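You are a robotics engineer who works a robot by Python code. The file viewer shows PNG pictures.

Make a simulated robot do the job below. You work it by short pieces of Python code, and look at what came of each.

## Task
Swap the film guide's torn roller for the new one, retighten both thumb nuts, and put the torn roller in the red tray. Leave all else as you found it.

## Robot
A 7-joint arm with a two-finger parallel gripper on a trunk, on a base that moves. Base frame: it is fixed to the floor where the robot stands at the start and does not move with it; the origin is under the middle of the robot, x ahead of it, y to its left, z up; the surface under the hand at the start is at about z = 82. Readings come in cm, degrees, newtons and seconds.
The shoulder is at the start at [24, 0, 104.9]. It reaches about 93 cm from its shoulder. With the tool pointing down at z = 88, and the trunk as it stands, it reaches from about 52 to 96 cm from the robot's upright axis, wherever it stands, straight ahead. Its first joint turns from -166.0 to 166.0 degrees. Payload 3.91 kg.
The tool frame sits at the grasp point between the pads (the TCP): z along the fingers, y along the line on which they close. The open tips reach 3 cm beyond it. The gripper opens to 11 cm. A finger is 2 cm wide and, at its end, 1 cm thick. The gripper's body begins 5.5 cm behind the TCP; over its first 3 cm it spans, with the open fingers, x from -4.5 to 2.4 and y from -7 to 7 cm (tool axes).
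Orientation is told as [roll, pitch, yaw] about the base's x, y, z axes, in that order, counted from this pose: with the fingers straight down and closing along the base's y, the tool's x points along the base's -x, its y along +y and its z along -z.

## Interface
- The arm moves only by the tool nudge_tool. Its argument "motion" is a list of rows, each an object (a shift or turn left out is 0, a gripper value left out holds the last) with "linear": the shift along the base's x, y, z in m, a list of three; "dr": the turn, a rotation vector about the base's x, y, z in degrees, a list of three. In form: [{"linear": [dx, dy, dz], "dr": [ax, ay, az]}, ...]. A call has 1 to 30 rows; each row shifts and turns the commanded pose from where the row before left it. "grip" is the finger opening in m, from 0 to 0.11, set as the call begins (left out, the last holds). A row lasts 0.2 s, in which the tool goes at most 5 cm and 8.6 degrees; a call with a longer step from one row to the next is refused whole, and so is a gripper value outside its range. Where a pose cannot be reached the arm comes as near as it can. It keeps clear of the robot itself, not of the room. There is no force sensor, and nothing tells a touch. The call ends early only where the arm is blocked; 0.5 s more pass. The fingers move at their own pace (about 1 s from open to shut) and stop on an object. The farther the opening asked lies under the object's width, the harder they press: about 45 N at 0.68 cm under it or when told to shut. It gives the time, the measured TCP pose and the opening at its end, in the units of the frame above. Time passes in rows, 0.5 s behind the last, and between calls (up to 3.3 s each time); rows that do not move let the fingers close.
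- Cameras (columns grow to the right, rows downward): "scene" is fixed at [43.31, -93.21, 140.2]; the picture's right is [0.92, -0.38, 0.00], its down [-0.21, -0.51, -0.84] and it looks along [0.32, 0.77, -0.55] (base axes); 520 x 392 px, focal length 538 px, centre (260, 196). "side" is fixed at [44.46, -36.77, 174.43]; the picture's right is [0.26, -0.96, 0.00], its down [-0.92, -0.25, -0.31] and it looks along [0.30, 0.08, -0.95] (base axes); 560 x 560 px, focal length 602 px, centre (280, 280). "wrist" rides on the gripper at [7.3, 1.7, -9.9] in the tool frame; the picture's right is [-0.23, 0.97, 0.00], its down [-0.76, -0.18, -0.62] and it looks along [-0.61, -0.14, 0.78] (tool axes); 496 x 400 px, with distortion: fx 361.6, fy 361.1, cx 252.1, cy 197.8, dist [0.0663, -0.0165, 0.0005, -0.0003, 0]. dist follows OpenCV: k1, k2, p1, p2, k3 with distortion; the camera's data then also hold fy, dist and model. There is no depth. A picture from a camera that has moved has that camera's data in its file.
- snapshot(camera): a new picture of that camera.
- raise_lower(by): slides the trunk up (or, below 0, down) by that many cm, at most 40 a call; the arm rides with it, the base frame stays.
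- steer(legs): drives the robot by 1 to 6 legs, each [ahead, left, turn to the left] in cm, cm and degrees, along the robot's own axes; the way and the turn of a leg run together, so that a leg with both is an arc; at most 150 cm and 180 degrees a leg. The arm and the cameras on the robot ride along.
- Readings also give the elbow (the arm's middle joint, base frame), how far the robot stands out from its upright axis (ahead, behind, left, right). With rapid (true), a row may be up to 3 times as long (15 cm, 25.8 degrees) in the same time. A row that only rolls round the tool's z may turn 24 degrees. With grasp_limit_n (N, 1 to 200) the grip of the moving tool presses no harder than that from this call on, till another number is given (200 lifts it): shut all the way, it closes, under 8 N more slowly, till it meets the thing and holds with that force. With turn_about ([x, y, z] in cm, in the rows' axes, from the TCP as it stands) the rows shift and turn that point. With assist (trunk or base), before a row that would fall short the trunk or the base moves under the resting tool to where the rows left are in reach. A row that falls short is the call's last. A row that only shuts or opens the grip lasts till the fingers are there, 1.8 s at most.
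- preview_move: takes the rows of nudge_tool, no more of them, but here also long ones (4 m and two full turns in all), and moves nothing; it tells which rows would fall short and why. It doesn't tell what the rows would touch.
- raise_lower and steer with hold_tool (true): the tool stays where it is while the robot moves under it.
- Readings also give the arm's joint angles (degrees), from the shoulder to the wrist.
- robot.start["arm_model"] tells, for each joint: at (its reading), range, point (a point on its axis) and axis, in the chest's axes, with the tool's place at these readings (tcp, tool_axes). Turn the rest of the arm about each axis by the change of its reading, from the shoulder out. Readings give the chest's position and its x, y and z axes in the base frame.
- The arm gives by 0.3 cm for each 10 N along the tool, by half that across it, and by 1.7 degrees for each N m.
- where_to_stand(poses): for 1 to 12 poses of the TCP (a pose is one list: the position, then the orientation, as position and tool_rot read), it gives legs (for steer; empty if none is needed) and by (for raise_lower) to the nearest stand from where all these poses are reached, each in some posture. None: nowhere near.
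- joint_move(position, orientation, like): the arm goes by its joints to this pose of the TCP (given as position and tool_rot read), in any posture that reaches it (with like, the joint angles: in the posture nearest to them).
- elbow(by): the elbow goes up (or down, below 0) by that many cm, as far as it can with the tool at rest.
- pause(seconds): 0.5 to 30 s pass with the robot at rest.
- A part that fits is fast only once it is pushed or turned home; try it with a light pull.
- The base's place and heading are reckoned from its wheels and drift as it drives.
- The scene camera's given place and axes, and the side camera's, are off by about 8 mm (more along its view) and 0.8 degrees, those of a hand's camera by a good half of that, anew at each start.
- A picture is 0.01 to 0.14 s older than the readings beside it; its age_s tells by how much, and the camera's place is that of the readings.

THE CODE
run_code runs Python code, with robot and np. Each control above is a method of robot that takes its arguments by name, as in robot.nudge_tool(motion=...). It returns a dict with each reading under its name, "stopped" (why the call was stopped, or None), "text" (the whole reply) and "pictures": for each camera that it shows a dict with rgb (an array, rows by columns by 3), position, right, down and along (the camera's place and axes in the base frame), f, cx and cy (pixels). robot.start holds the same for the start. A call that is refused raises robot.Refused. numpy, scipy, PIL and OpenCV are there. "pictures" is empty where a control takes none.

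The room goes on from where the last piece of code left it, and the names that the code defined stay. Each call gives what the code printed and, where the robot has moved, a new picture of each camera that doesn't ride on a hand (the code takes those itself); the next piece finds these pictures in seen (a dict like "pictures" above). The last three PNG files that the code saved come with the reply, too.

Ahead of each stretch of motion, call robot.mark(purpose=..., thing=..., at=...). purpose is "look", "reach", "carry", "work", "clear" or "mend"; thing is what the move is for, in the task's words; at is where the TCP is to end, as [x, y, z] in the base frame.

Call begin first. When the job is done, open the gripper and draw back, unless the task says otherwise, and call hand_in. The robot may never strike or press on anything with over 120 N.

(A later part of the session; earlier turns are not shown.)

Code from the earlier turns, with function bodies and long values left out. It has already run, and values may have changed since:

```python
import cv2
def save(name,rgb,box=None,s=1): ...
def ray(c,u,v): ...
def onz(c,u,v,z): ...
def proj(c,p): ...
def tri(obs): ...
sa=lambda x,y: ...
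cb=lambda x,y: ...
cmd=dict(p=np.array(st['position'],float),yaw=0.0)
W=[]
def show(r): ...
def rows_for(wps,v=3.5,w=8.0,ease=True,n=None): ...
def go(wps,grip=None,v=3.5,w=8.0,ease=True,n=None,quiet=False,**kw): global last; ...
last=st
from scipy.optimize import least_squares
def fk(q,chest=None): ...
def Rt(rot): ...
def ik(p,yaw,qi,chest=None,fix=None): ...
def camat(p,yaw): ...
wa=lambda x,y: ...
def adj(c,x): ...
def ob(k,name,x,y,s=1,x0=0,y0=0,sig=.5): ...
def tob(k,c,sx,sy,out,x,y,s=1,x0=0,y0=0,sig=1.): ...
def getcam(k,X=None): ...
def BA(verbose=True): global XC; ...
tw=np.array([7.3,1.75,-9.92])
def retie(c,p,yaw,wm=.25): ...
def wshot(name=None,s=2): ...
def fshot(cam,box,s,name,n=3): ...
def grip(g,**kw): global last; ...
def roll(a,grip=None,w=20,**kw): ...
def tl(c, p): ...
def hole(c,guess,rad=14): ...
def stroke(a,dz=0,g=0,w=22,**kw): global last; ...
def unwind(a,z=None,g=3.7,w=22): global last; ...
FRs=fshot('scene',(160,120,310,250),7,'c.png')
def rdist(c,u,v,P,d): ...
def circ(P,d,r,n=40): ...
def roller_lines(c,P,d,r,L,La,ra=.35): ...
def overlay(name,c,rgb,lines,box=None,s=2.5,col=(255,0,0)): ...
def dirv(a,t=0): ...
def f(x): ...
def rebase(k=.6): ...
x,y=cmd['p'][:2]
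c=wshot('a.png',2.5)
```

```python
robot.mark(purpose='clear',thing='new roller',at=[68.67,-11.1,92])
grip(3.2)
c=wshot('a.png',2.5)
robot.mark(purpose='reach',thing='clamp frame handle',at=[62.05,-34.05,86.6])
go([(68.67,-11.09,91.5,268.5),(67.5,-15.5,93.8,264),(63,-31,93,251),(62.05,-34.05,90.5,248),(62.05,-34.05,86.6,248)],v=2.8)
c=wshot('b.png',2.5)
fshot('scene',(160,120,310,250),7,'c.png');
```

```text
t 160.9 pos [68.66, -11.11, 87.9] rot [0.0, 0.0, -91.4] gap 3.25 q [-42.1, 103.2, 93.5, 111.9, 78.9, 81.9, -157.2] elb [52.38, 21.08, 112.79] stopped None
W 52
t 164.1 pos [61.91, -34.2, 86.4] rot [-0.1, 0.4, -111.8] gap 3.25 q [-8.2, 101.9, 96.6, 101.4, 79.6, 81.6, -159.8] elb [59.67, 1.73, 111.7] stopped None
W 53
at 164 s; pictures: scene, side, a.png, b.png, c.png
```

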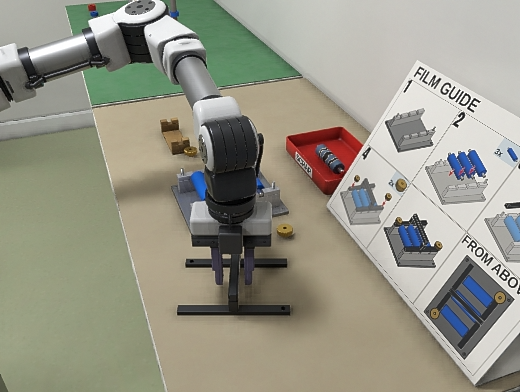

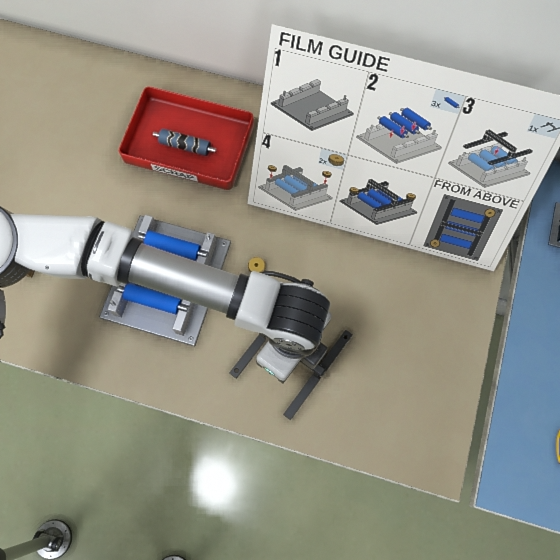

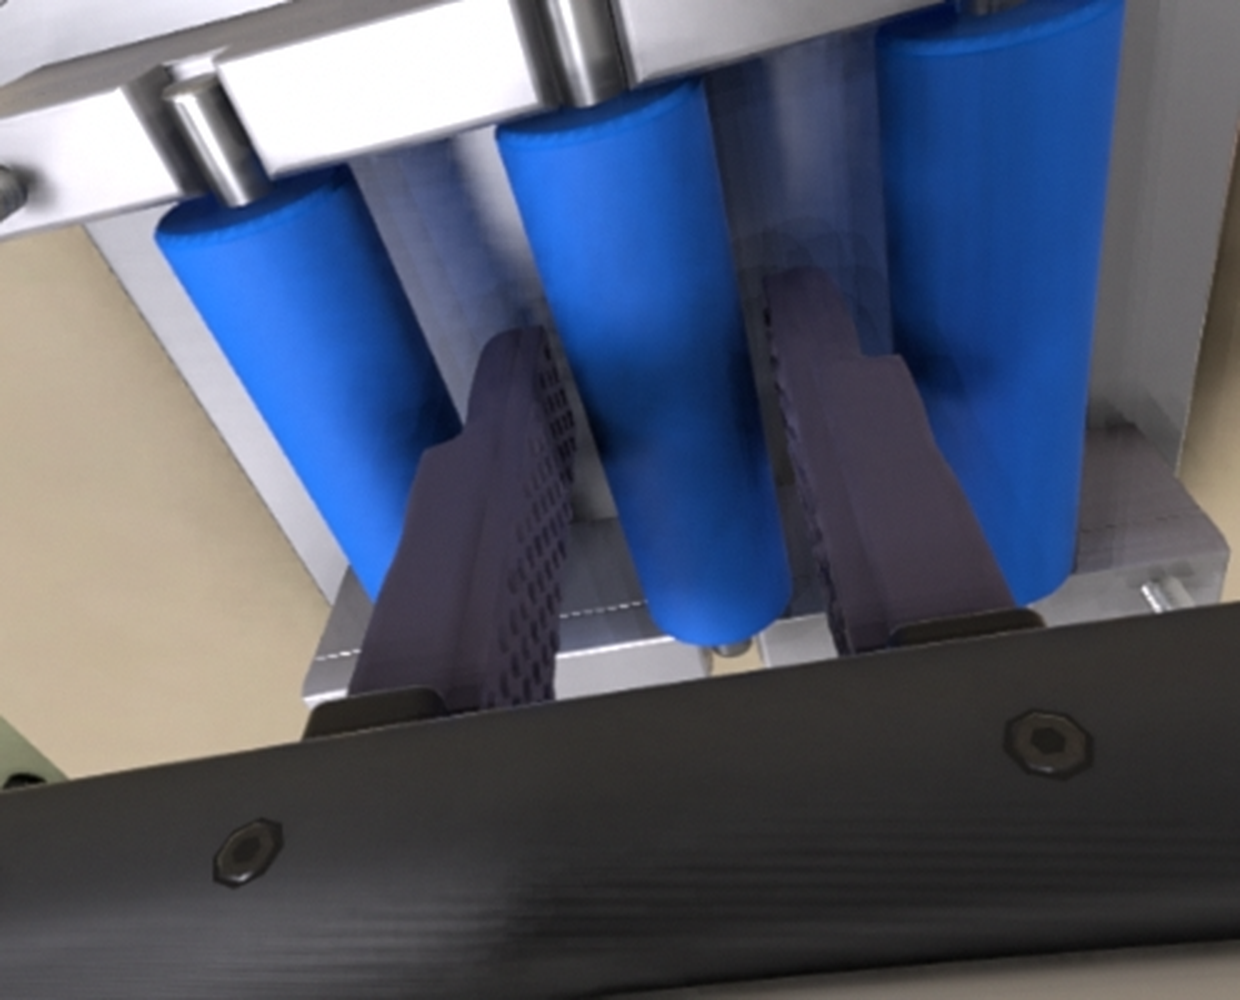

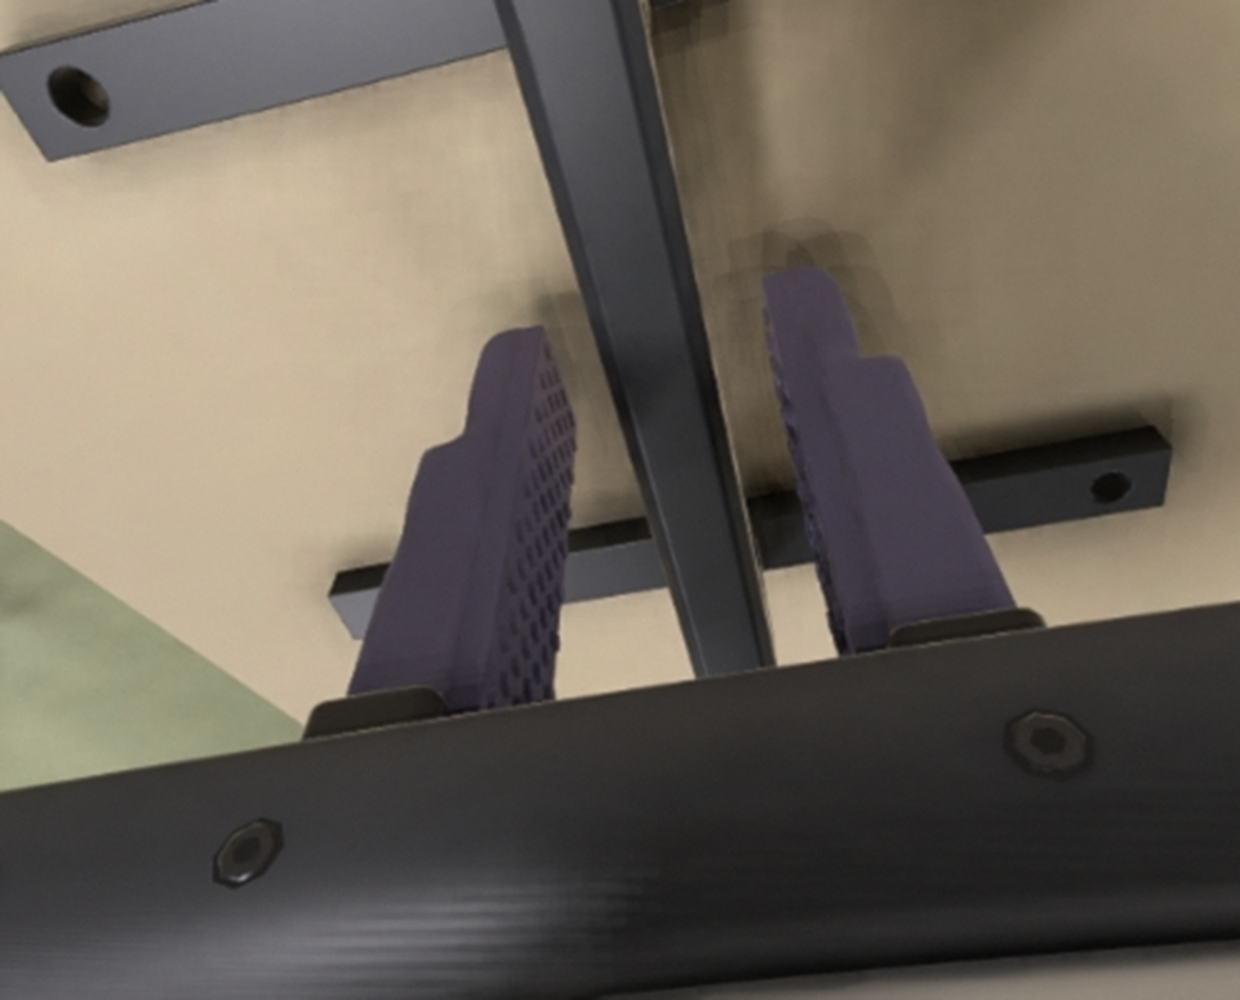

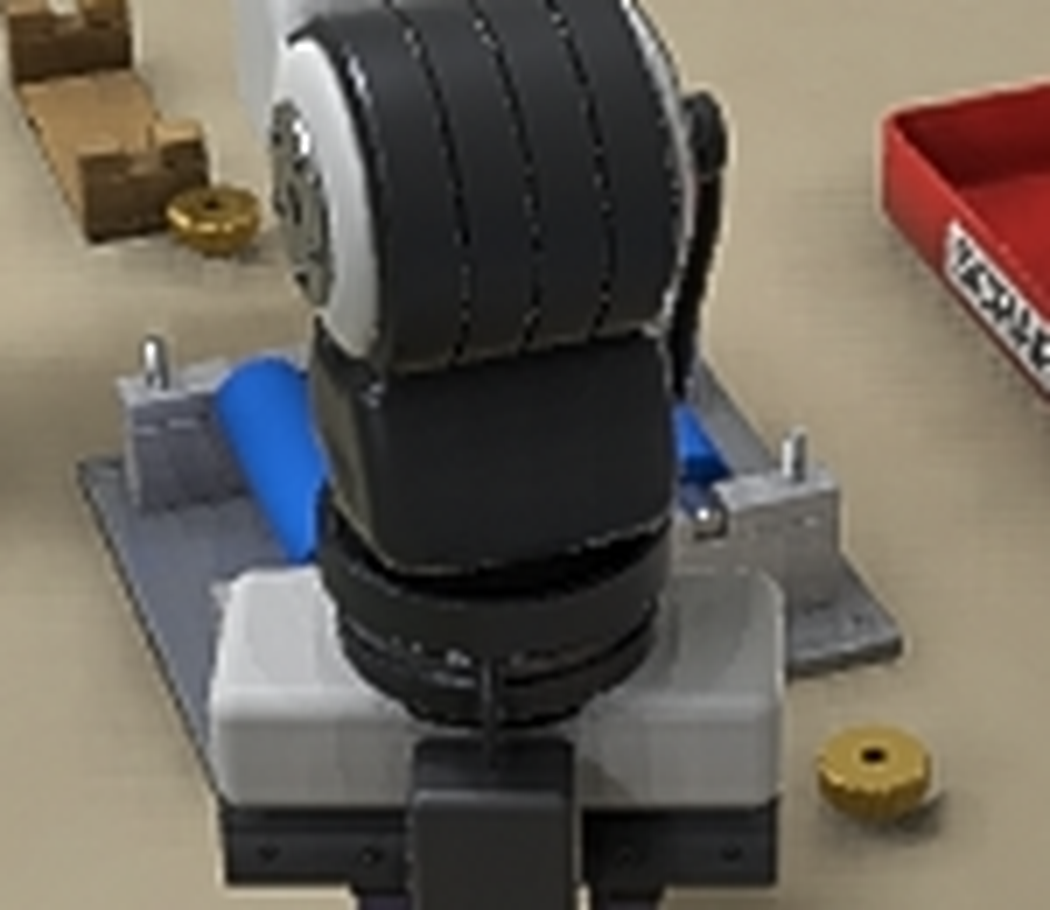

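```python
grip(0,grasp_limit_n=25)
rebase(.7)
robot.mark(purpose='carry',thing='clamp frame',at=[68.7,-11.42,90.85])
x,y=cmd['p'][:2]
go([(x,y,89,248),(62.8,-31.5,92,251),(66,-22,94.2,260),(68.5,-12.3,94.3,268),(68.68,-11.48,93.6,268.5),(68.68,-11.48,92.9,268.5)],v=2.4)
c=wshot('a.png',2.5);print(cmd)
save('b.png',W[39]['rgb'],None,2.5)
fshot('scene',(160,120,310,250),7,'c.png');
```

```text
t 166.2 pos [61.98, -34.02, 86.5] rot [0.0, 0.0, -111.8] gap 1.37 q [-8.4, 101.8, 96.4, 101.5, 79.5, 81.5, -159.7] elb [59.25, 1.73, 112.17] stopped None
t 169.4 pos [68.64, -11.37, 92.81] rot [-0.3, 0.1, -91.6] gap 1.37 q [-42.1, 106.4, 88.4, 110.2, 73.9, 86.0, -156.2] elb [52.17, 20.53, 114.99] stopped None
W 54
{'p': array([ 68.68, -11.48,  92.9 ]), 'yaw': 268.5}
at 169 s; pictures: scene, side, a.png, b.png, c.png
```

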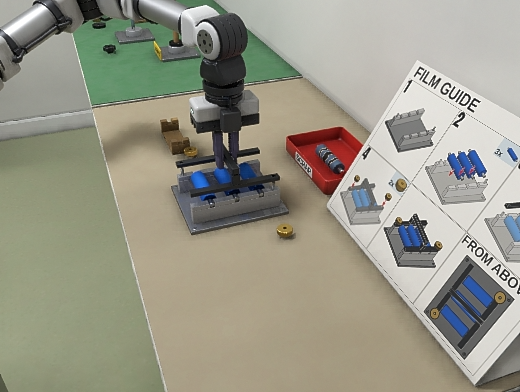

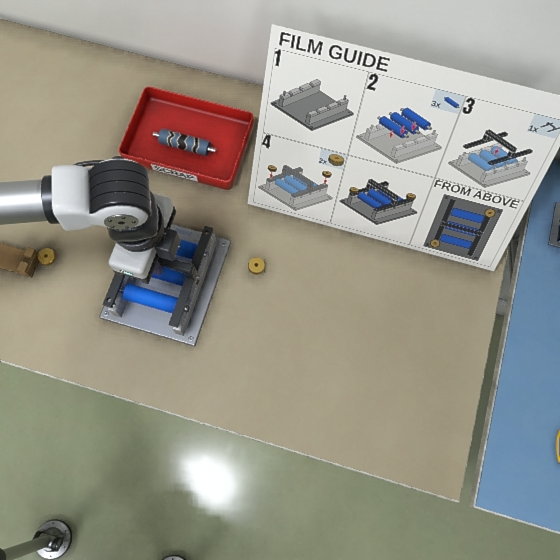

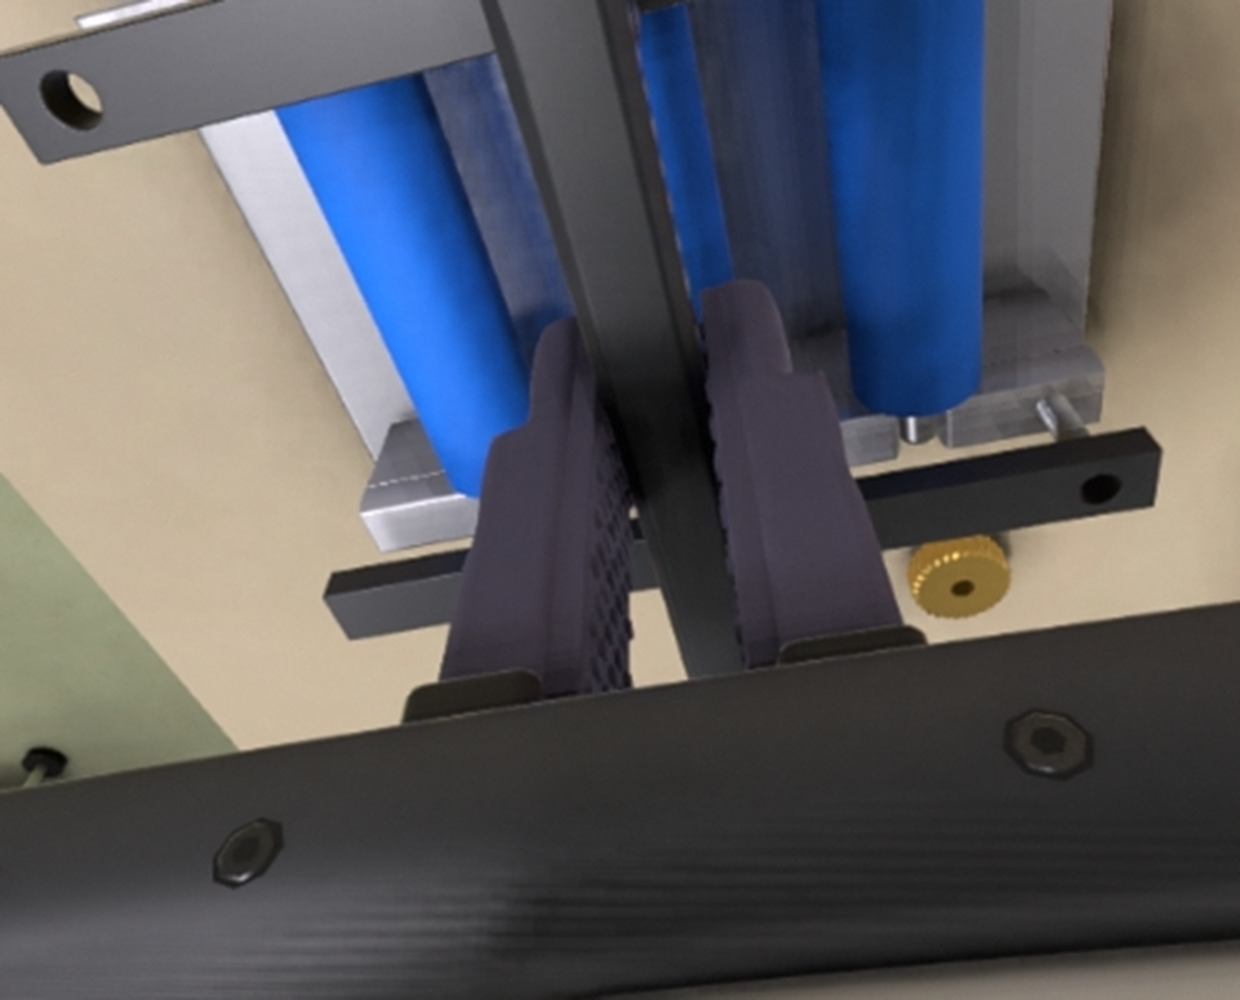

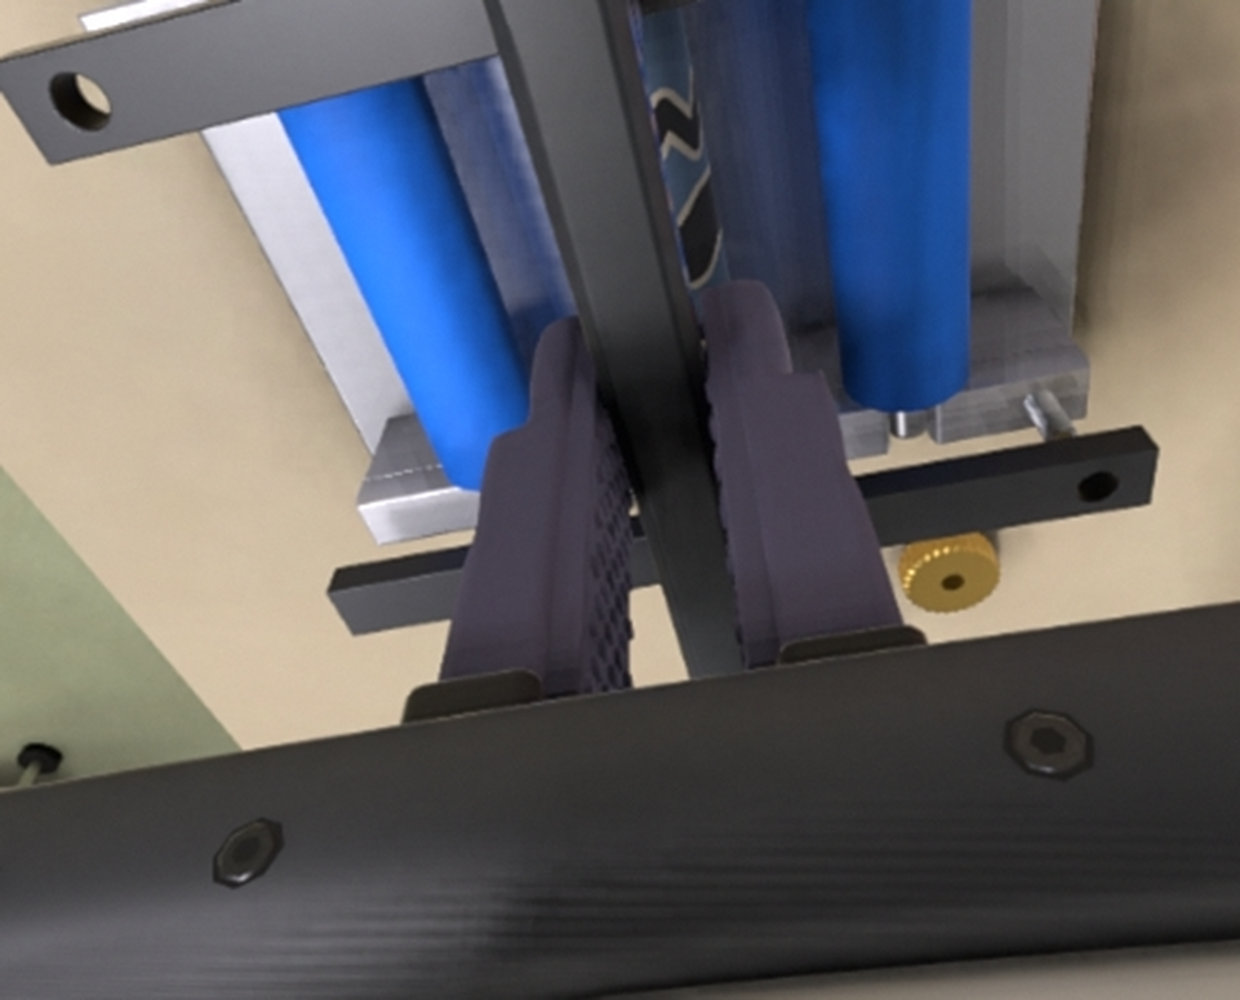

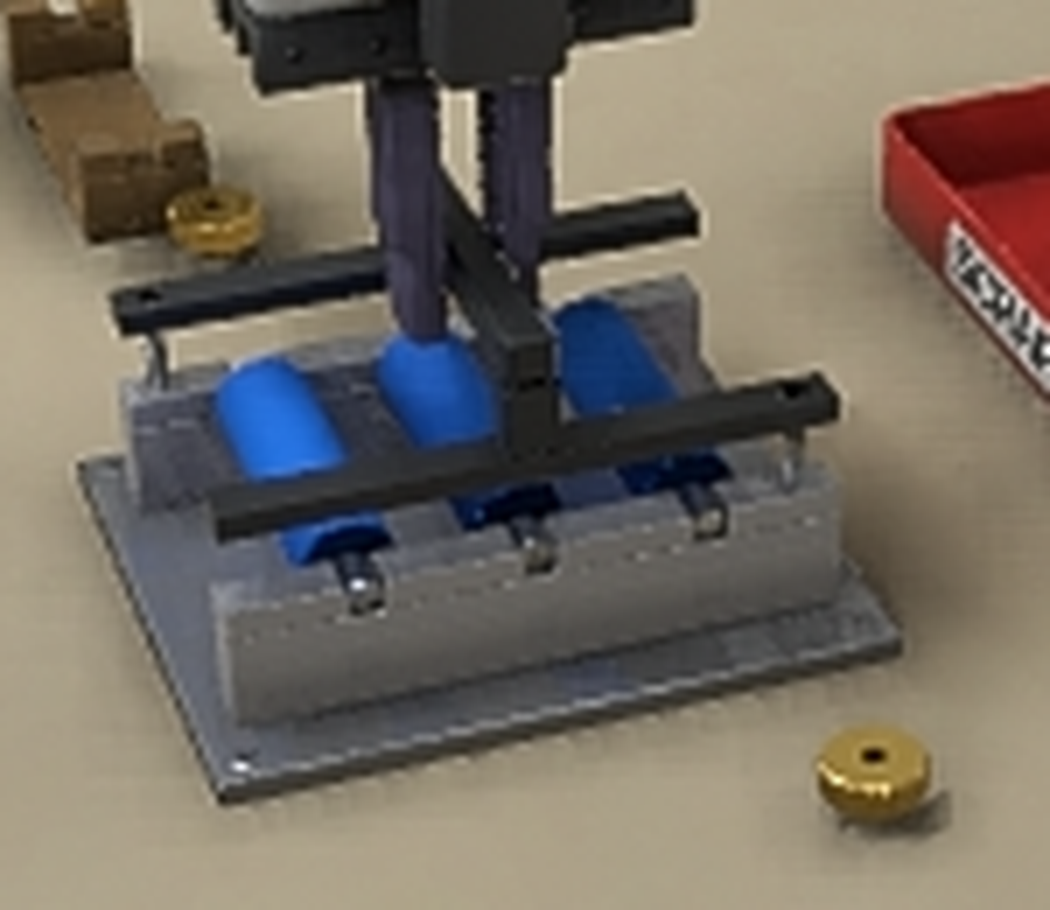

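```python
def gray(c): 
    g=cv2.cvtColor(c['rgb'],cv2.COLOR_RGB2GRAY);return g
def track(a,b,pts,guess=None,win=13):
    p=np.array(pts,np.float32).reshape(-1,1,2);q=(p if guess is None else np.array(guess,np.float32).reshape(-1,1,2)).copy()
    ga,gb=gray(a).astype(float),gray(b).astype(float)
    gb=np.clip(gb*np.median(ga[:250])/np.median(gb[:250]),0,255)
    q,s,e=cv2.calcOpticalFlowPyrLK(ga.astype(np.uint8),gb.astype(np.uint8),p,q,winSize=(win,win),maxLevel=1,flags=cv2.OPTFLOW_USE_INITIAL_FLOW)
    return q.reshape(-1,2)
px=lambda L:np.array(L,float)/2.5-.5
def pnp(c,X,uv,sp=.3,sr=.3,sig=.4):
    s=least_squares(lambda x:np.r_[np.concatenate([(proj(adj(c,x),p)-q)/sig for p,q in zip(X,uv)]),x[:3]/sp,x[3:]/sr],np.zeros(6))
    return adj(c,s.x),s
# background points from W42 (frame off)
c42=getcam(42)
bg42=px([(363,514),(1089,368),(1085,419),(1030,293),(391,425),(1033,403)]);zz=[86.4,86.4,86.4,82.7,82.7,86.4]
X=[onz(c42,*p,z) for p,z in zip(bg42,zz)];print(np.array(X))
sB=onz(c42,*px([123,82]),87.78);sA=onz(c42,*px([1060,440]),87.78);print('studs',sB,sA,'baseA',X[-1],np.linalg.norm(sA-sB))
for k,g,hs in [(39,[(358,507),(1089,366),(1085,416),(1030,290),(388,418),(1033,401)],[(80,101),(1097,486)]),(54,[(361,516),(1104,370),(1099,419),(1043,292),(392,424),(1045,406)],[(71,99),(1100,488)])]:
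    uv=track(W[42],W[k],bg42,px(g),9);print(((uv+.5)*2.5).round(1).tolist())
    for u in (uv,px(g)):
        cc,s=pnp(getcam(k),X,u);print(k,s.x,np.abs(s.fun).max())
        z=87.05+(2.15 if k==39 else 1.98)
        H=[onz(cc,*h,z) for h in px(hs)];print('  holes',H,np.linalg.norm(H[0]-H[1]),'off',H[0][:2]-sB[:2],H[1][:2]-sA[:2])
c37=getcam(37)
print('W37',[onz(c37,*px(p),z) for p,z in [((48,118),87.78),((72,103),87.05),((1110,505),87.78),((1093,489),87.05)]])
save('a.png',W[37]['rgb'],(0,10,70,80),14);save('b.png',W[37]['rgb'],(410,165,470,225),14);save('c.png',W[42]['rgb'],(390,135,450,195),14)
```

```text
[[ 60.52 -15.82  86.4 ]
 [ 76.54 -16.01  86.4 ]
 [ 76.52 -17.28  86.4 ]
 [ 76.59 -16.16  82.7 ]
 [ 60.38 -15.78  82.7 ]
 [ 75.48 -16.59  86.4 ]]
studs [61.61 -6.12 87.78] [ 75.54 -16.58  87.78] baseA [ 75.48 -16.59  86.4 ] 17.419621138981956
[[357.0, 506.1000061035156], [965.5999755859375, 587.7000122070312], [1083.0, 413.1000061035156], [1007.0999755859375, 286.8999938964844], [390.1000061035156, 419.20001220703125], [1023.7999877929688, 382.3999938964844]]
39 [  1.2   -4.49  -1.12 -10.48  -1.85  -2.01] 158.71758038216
  holes [array([63.24, -4.31, 89.2 ]), array([ 76.75, -14.71,  89.2 ])] 17.04776472170898 off [1.63 1.81] [1.21 1.88]
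39 [ 0.07  0.05  0.06 -0.06  0.04 -0.32] 1.0511838833315683
  holes [array([61.67, -6.23, 89.2 ]), array([ 75.7 , -16.73,  89.2 ])] 17.526318973283136 off [ 0.06 -0.1 ] [ 0.17 -0.14]
[[359.20001220703125, 512.0999755859375], [1008.2999877929688, 391.20001220703125], [1096.699951171875, 416.70001220703125], [667.5999755859375, 109.0], [393.20001220703125, 425.3999938964844], [1035.0999755859375, 385.0]]
54 [-4.05 -2.97 -1.69 -8.12 11.76  8.99] 256.8111399170701
  holes [array([62.09, -4.15, 89.03]), array([ 78.32, -20.47,  89.03])] 23.015700931354687 off [0.48 1.97] [ 2.79 -3.88]
54 [ 0.03  0.03  0.09 -0.15 -0.21 -0.15] 2.211998397286905
  holes [array([61.59, -6.13, 89.03]), array([ 75.55, -16.71,  89.03])] 17.518510196979317 off [-0.02 -0.  ] [ 0.01 -0.13]
W37 [array([61.62, -6.05, 87.78]), array([61.58, -6.05, 87.05]), array([ 75.6 , -16.47,  87.78]), array([ 75.6 , -16.69,  87.05])]
at 169 s; pictures: a.png, b.png, c.png
```

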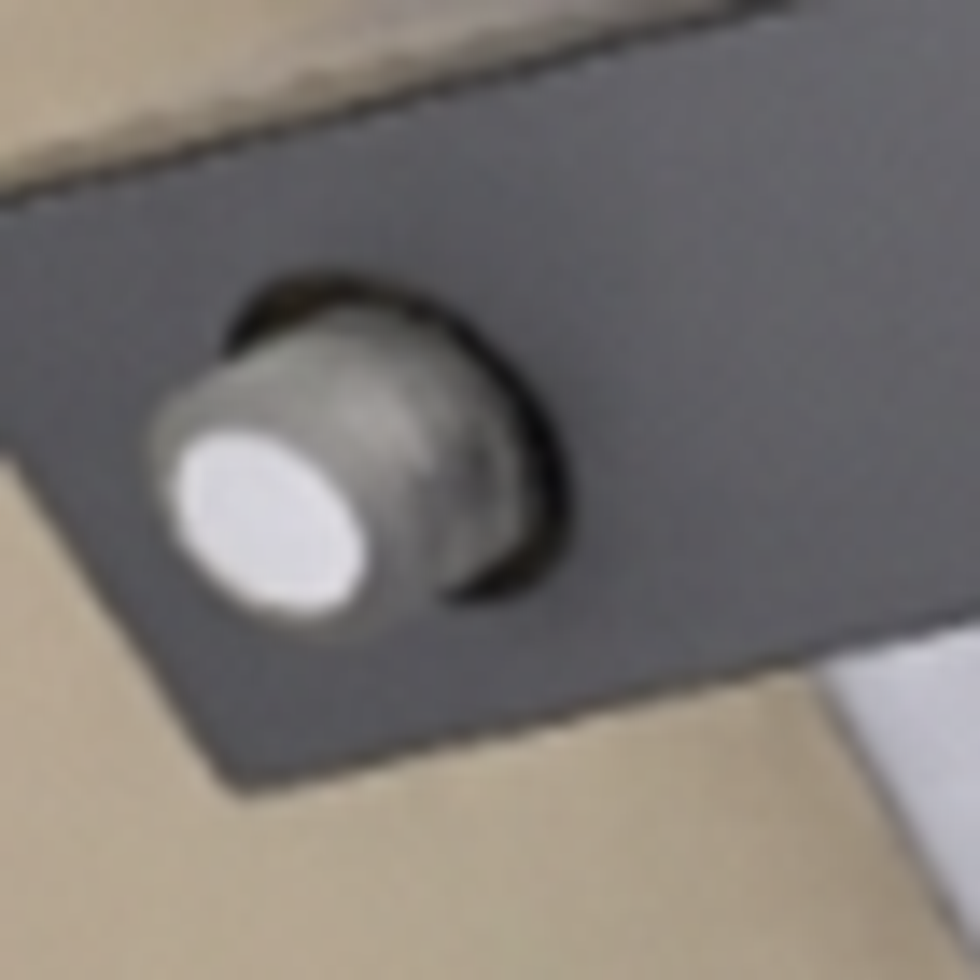

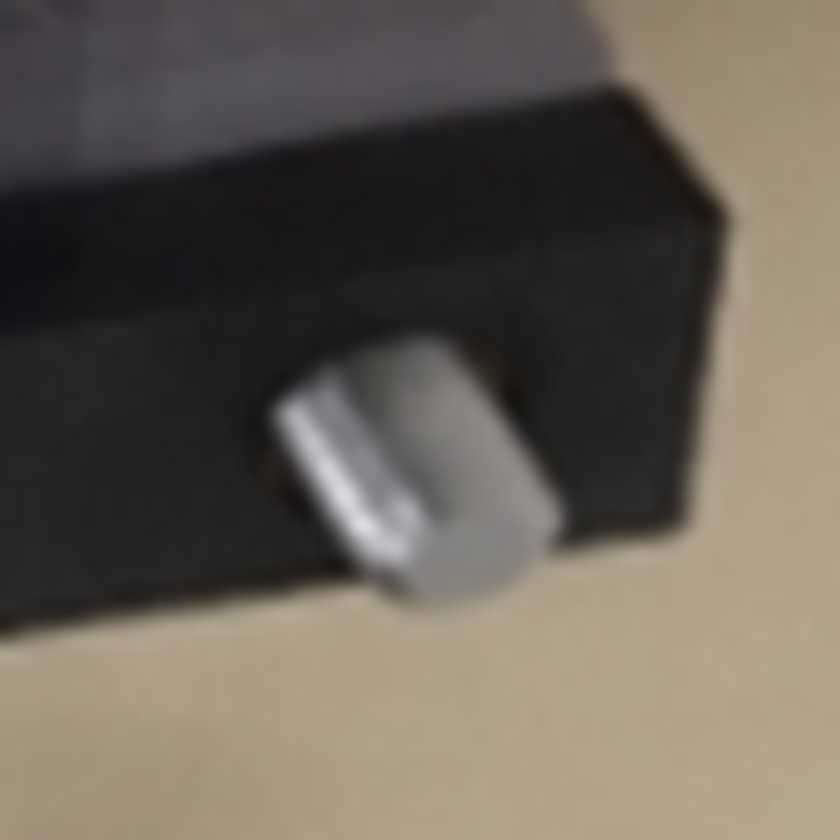

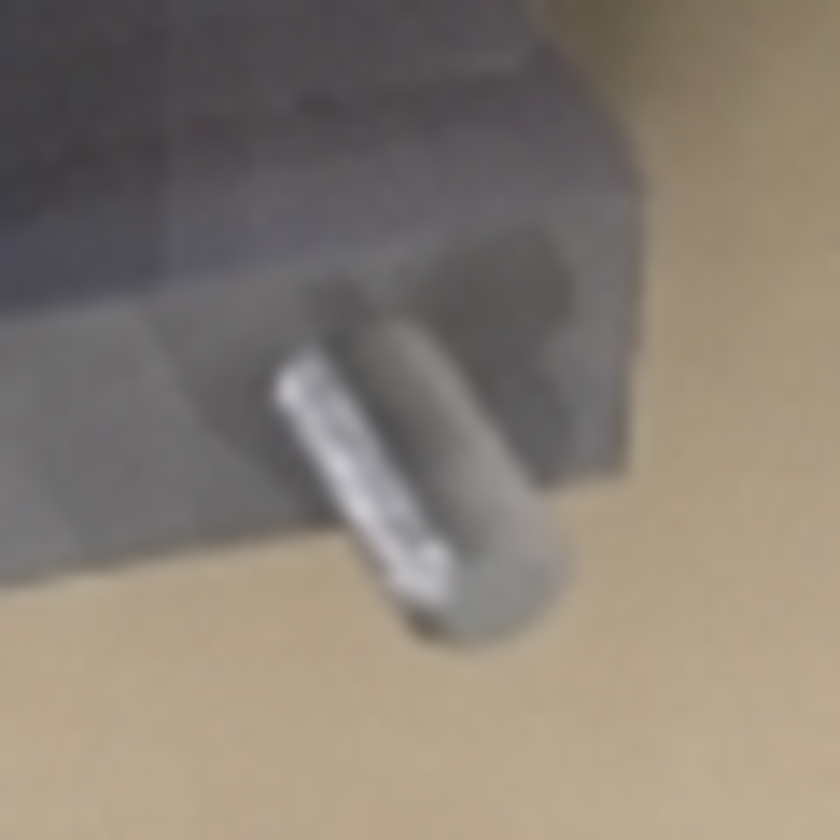

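```python
go([(68.71,-11.46,91.75,268.55)],v=.35)
c=wshot('a.png',2.5)
fshot('scene',(160,120,310,250),7,'c.png');
```

```text
t 170.7 pos [68.58, -11.5, 91.74] rot [-0.4, 0.1, -91.6] gap 1.37 q [-42.0, 105.7, 89.6, 110.6, 75.0, 85.1, -156.4] elb [51.86, 20.77, 114.67] stopped None
W 55
at 171 s; pictures: scene, side, a.png, c.png
```

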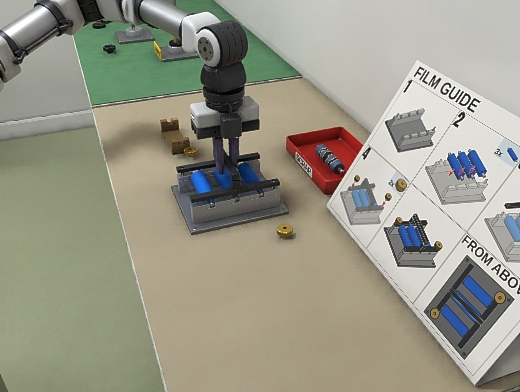

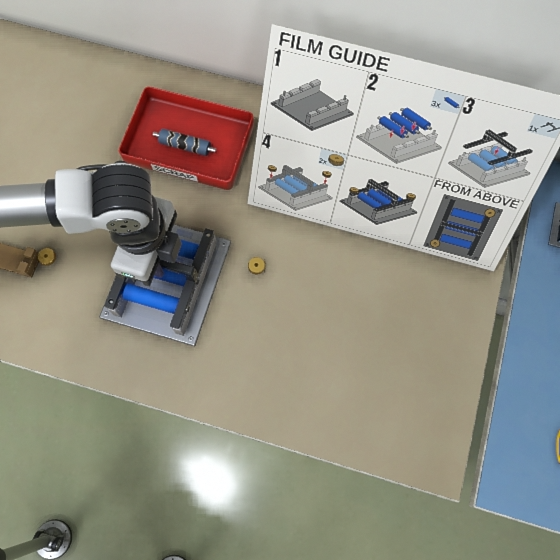

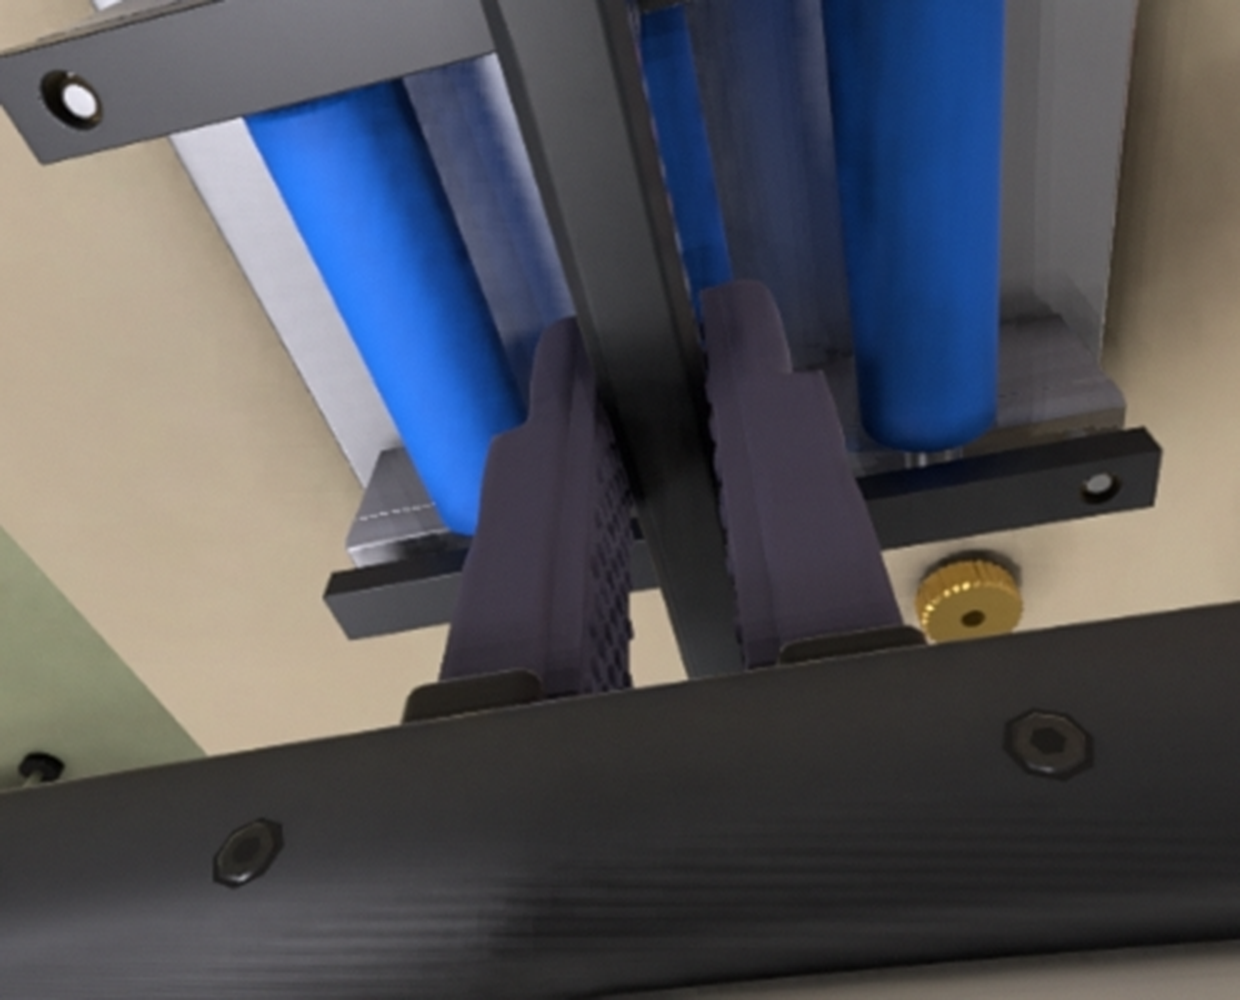

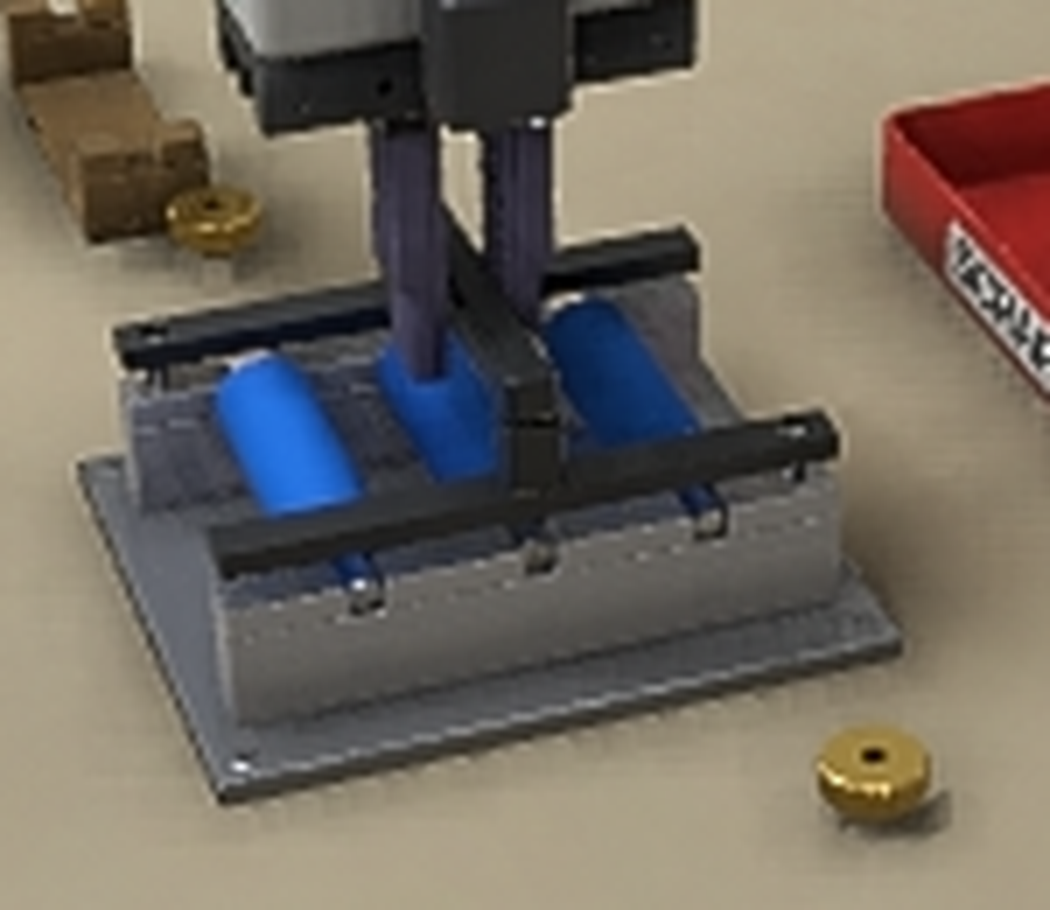

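```python
go([(68.73,-11.46,90.72,268.55)],v=.4)
c=wshot('a.png',2.5)
im=fshot('scene',(160,120,310,250),7,'c.png');
save('b.png',np.vstack([FRs[150:225,165:300],im[150:225,165:300]]),None,8)
```

```text
t 171.9 pos [68.7, -11.41, 90.89] rot [-0.2, 0.2, -91.6] gap 1.37 q [-41.8, 105.2, 90.6, 110.8, 75.9, 84.4, -156.7] elb [52.29, 20.45, 113.78] stopped None
W 56
at 172 s; pictures: scene, side, a.png, c.png, b.png
```

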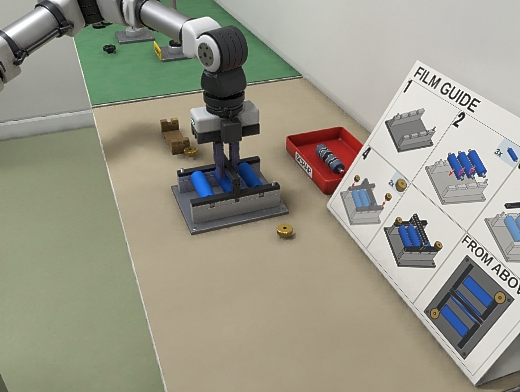

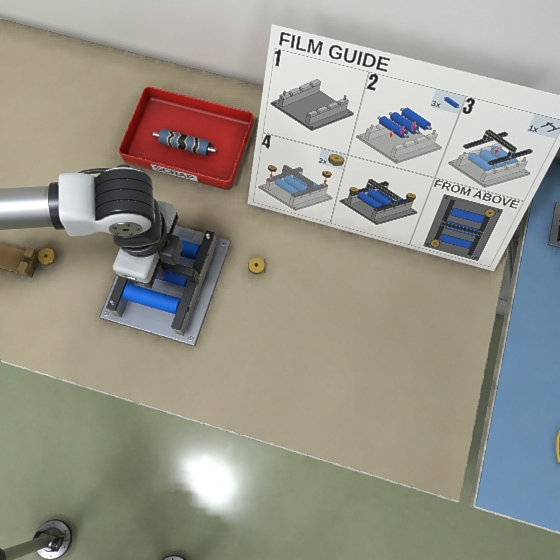

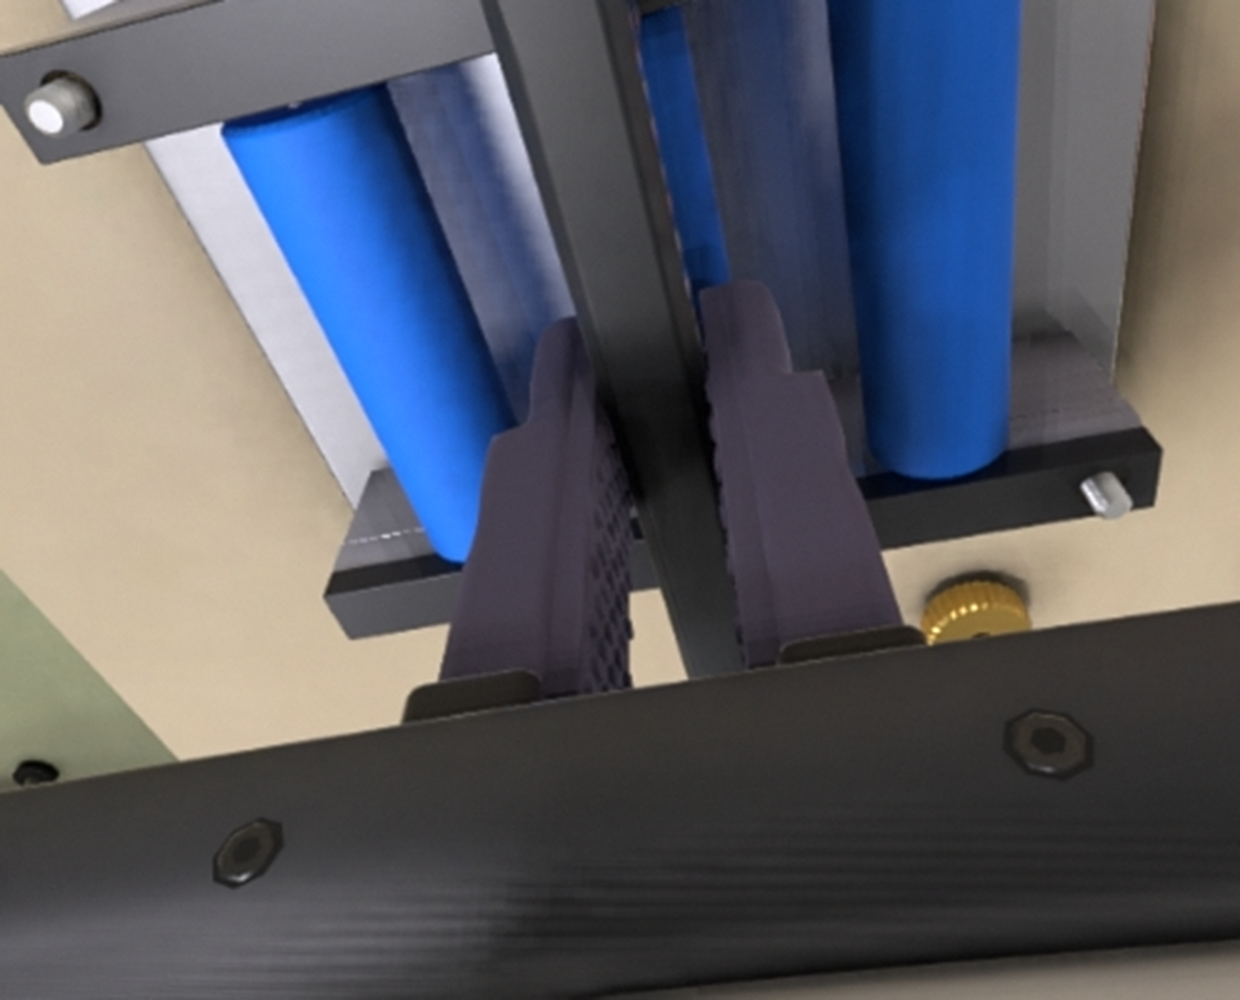

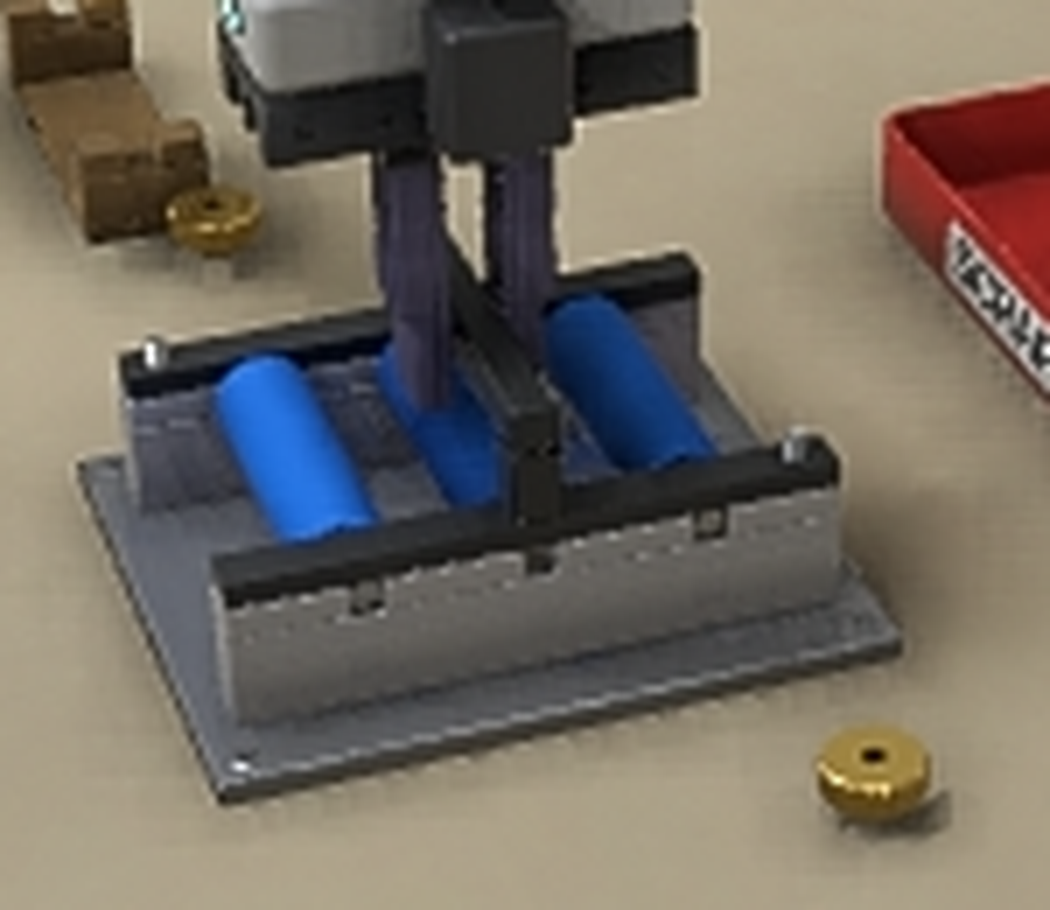

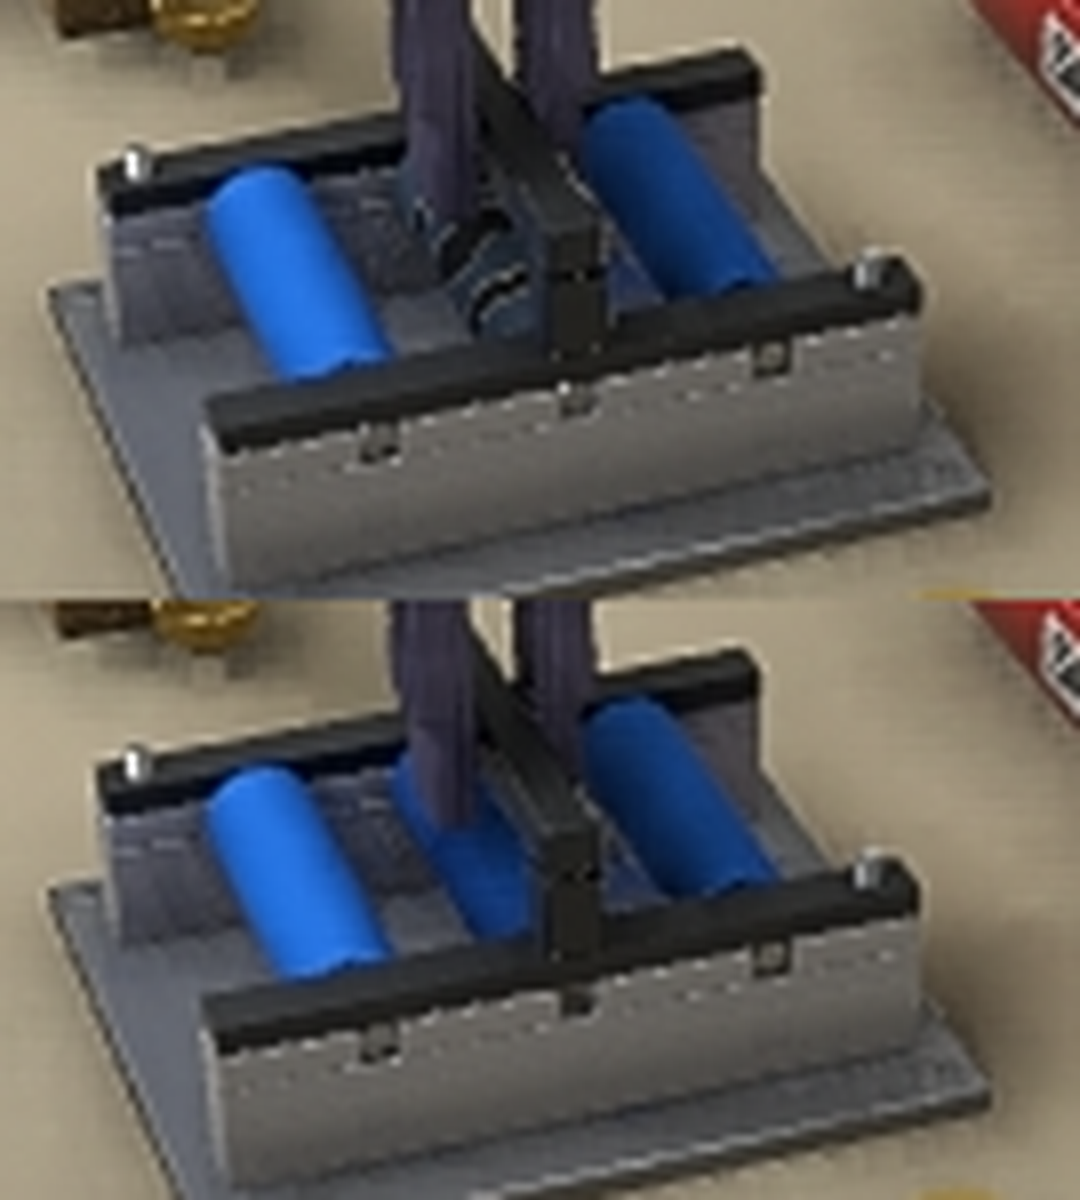

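```python
robot.mark(purpose='clear',thing='clamp frame',at=[68.7,-11.45,94.5])
grip(4.2)
rebase(.5)
robot.mark(purpose='reach',thing='far thumb nut',at=[74.4,-24.88,85.25])
go([(68.7,-11.45,94.2,268.55),(71,-17,94.8,272),(73.8,-23.5,92,277),(74.4,-24.88,89,279),(74.4,-24.88,86.9,279)],v=2.6)
c=wshot('a.png',2.5);h,_=hole(c,(265,135));print(h)
print(tl(c,onz(getcam(len(W)-1),*h,83.45)))
print(hole(W[35],(265,160)),W[35]['tcp'])
```

```text
t 172.7 pos [68.71, -11.53, 90.67] rot [-0.2, 0.2, -91.6] gap 4.17 q [-41.8, 105.1, 90.8, 110.9, 76.1, 84.2, -156.7] elb [52.24, 20.62, 114.2] stopped None
t 175.3 pos [74.43, -24.95, 86.88] rot [-0.1, 0.3, -81.2] gap 4.17 q [-17.5, 101.4, 98.2, 88.7, 78.2, 82.5, -168.4] elb [58.69, 7.28, 111.63] stopped None
W 57
[264.87 135.49]
[0.04 0.02 3.45]
(array([265.7, 159.9]), np.float64(205.03357759531121)) [ 74.45 -24.95  85.02]
at 175 s; pictures: scene, side, a.png
```

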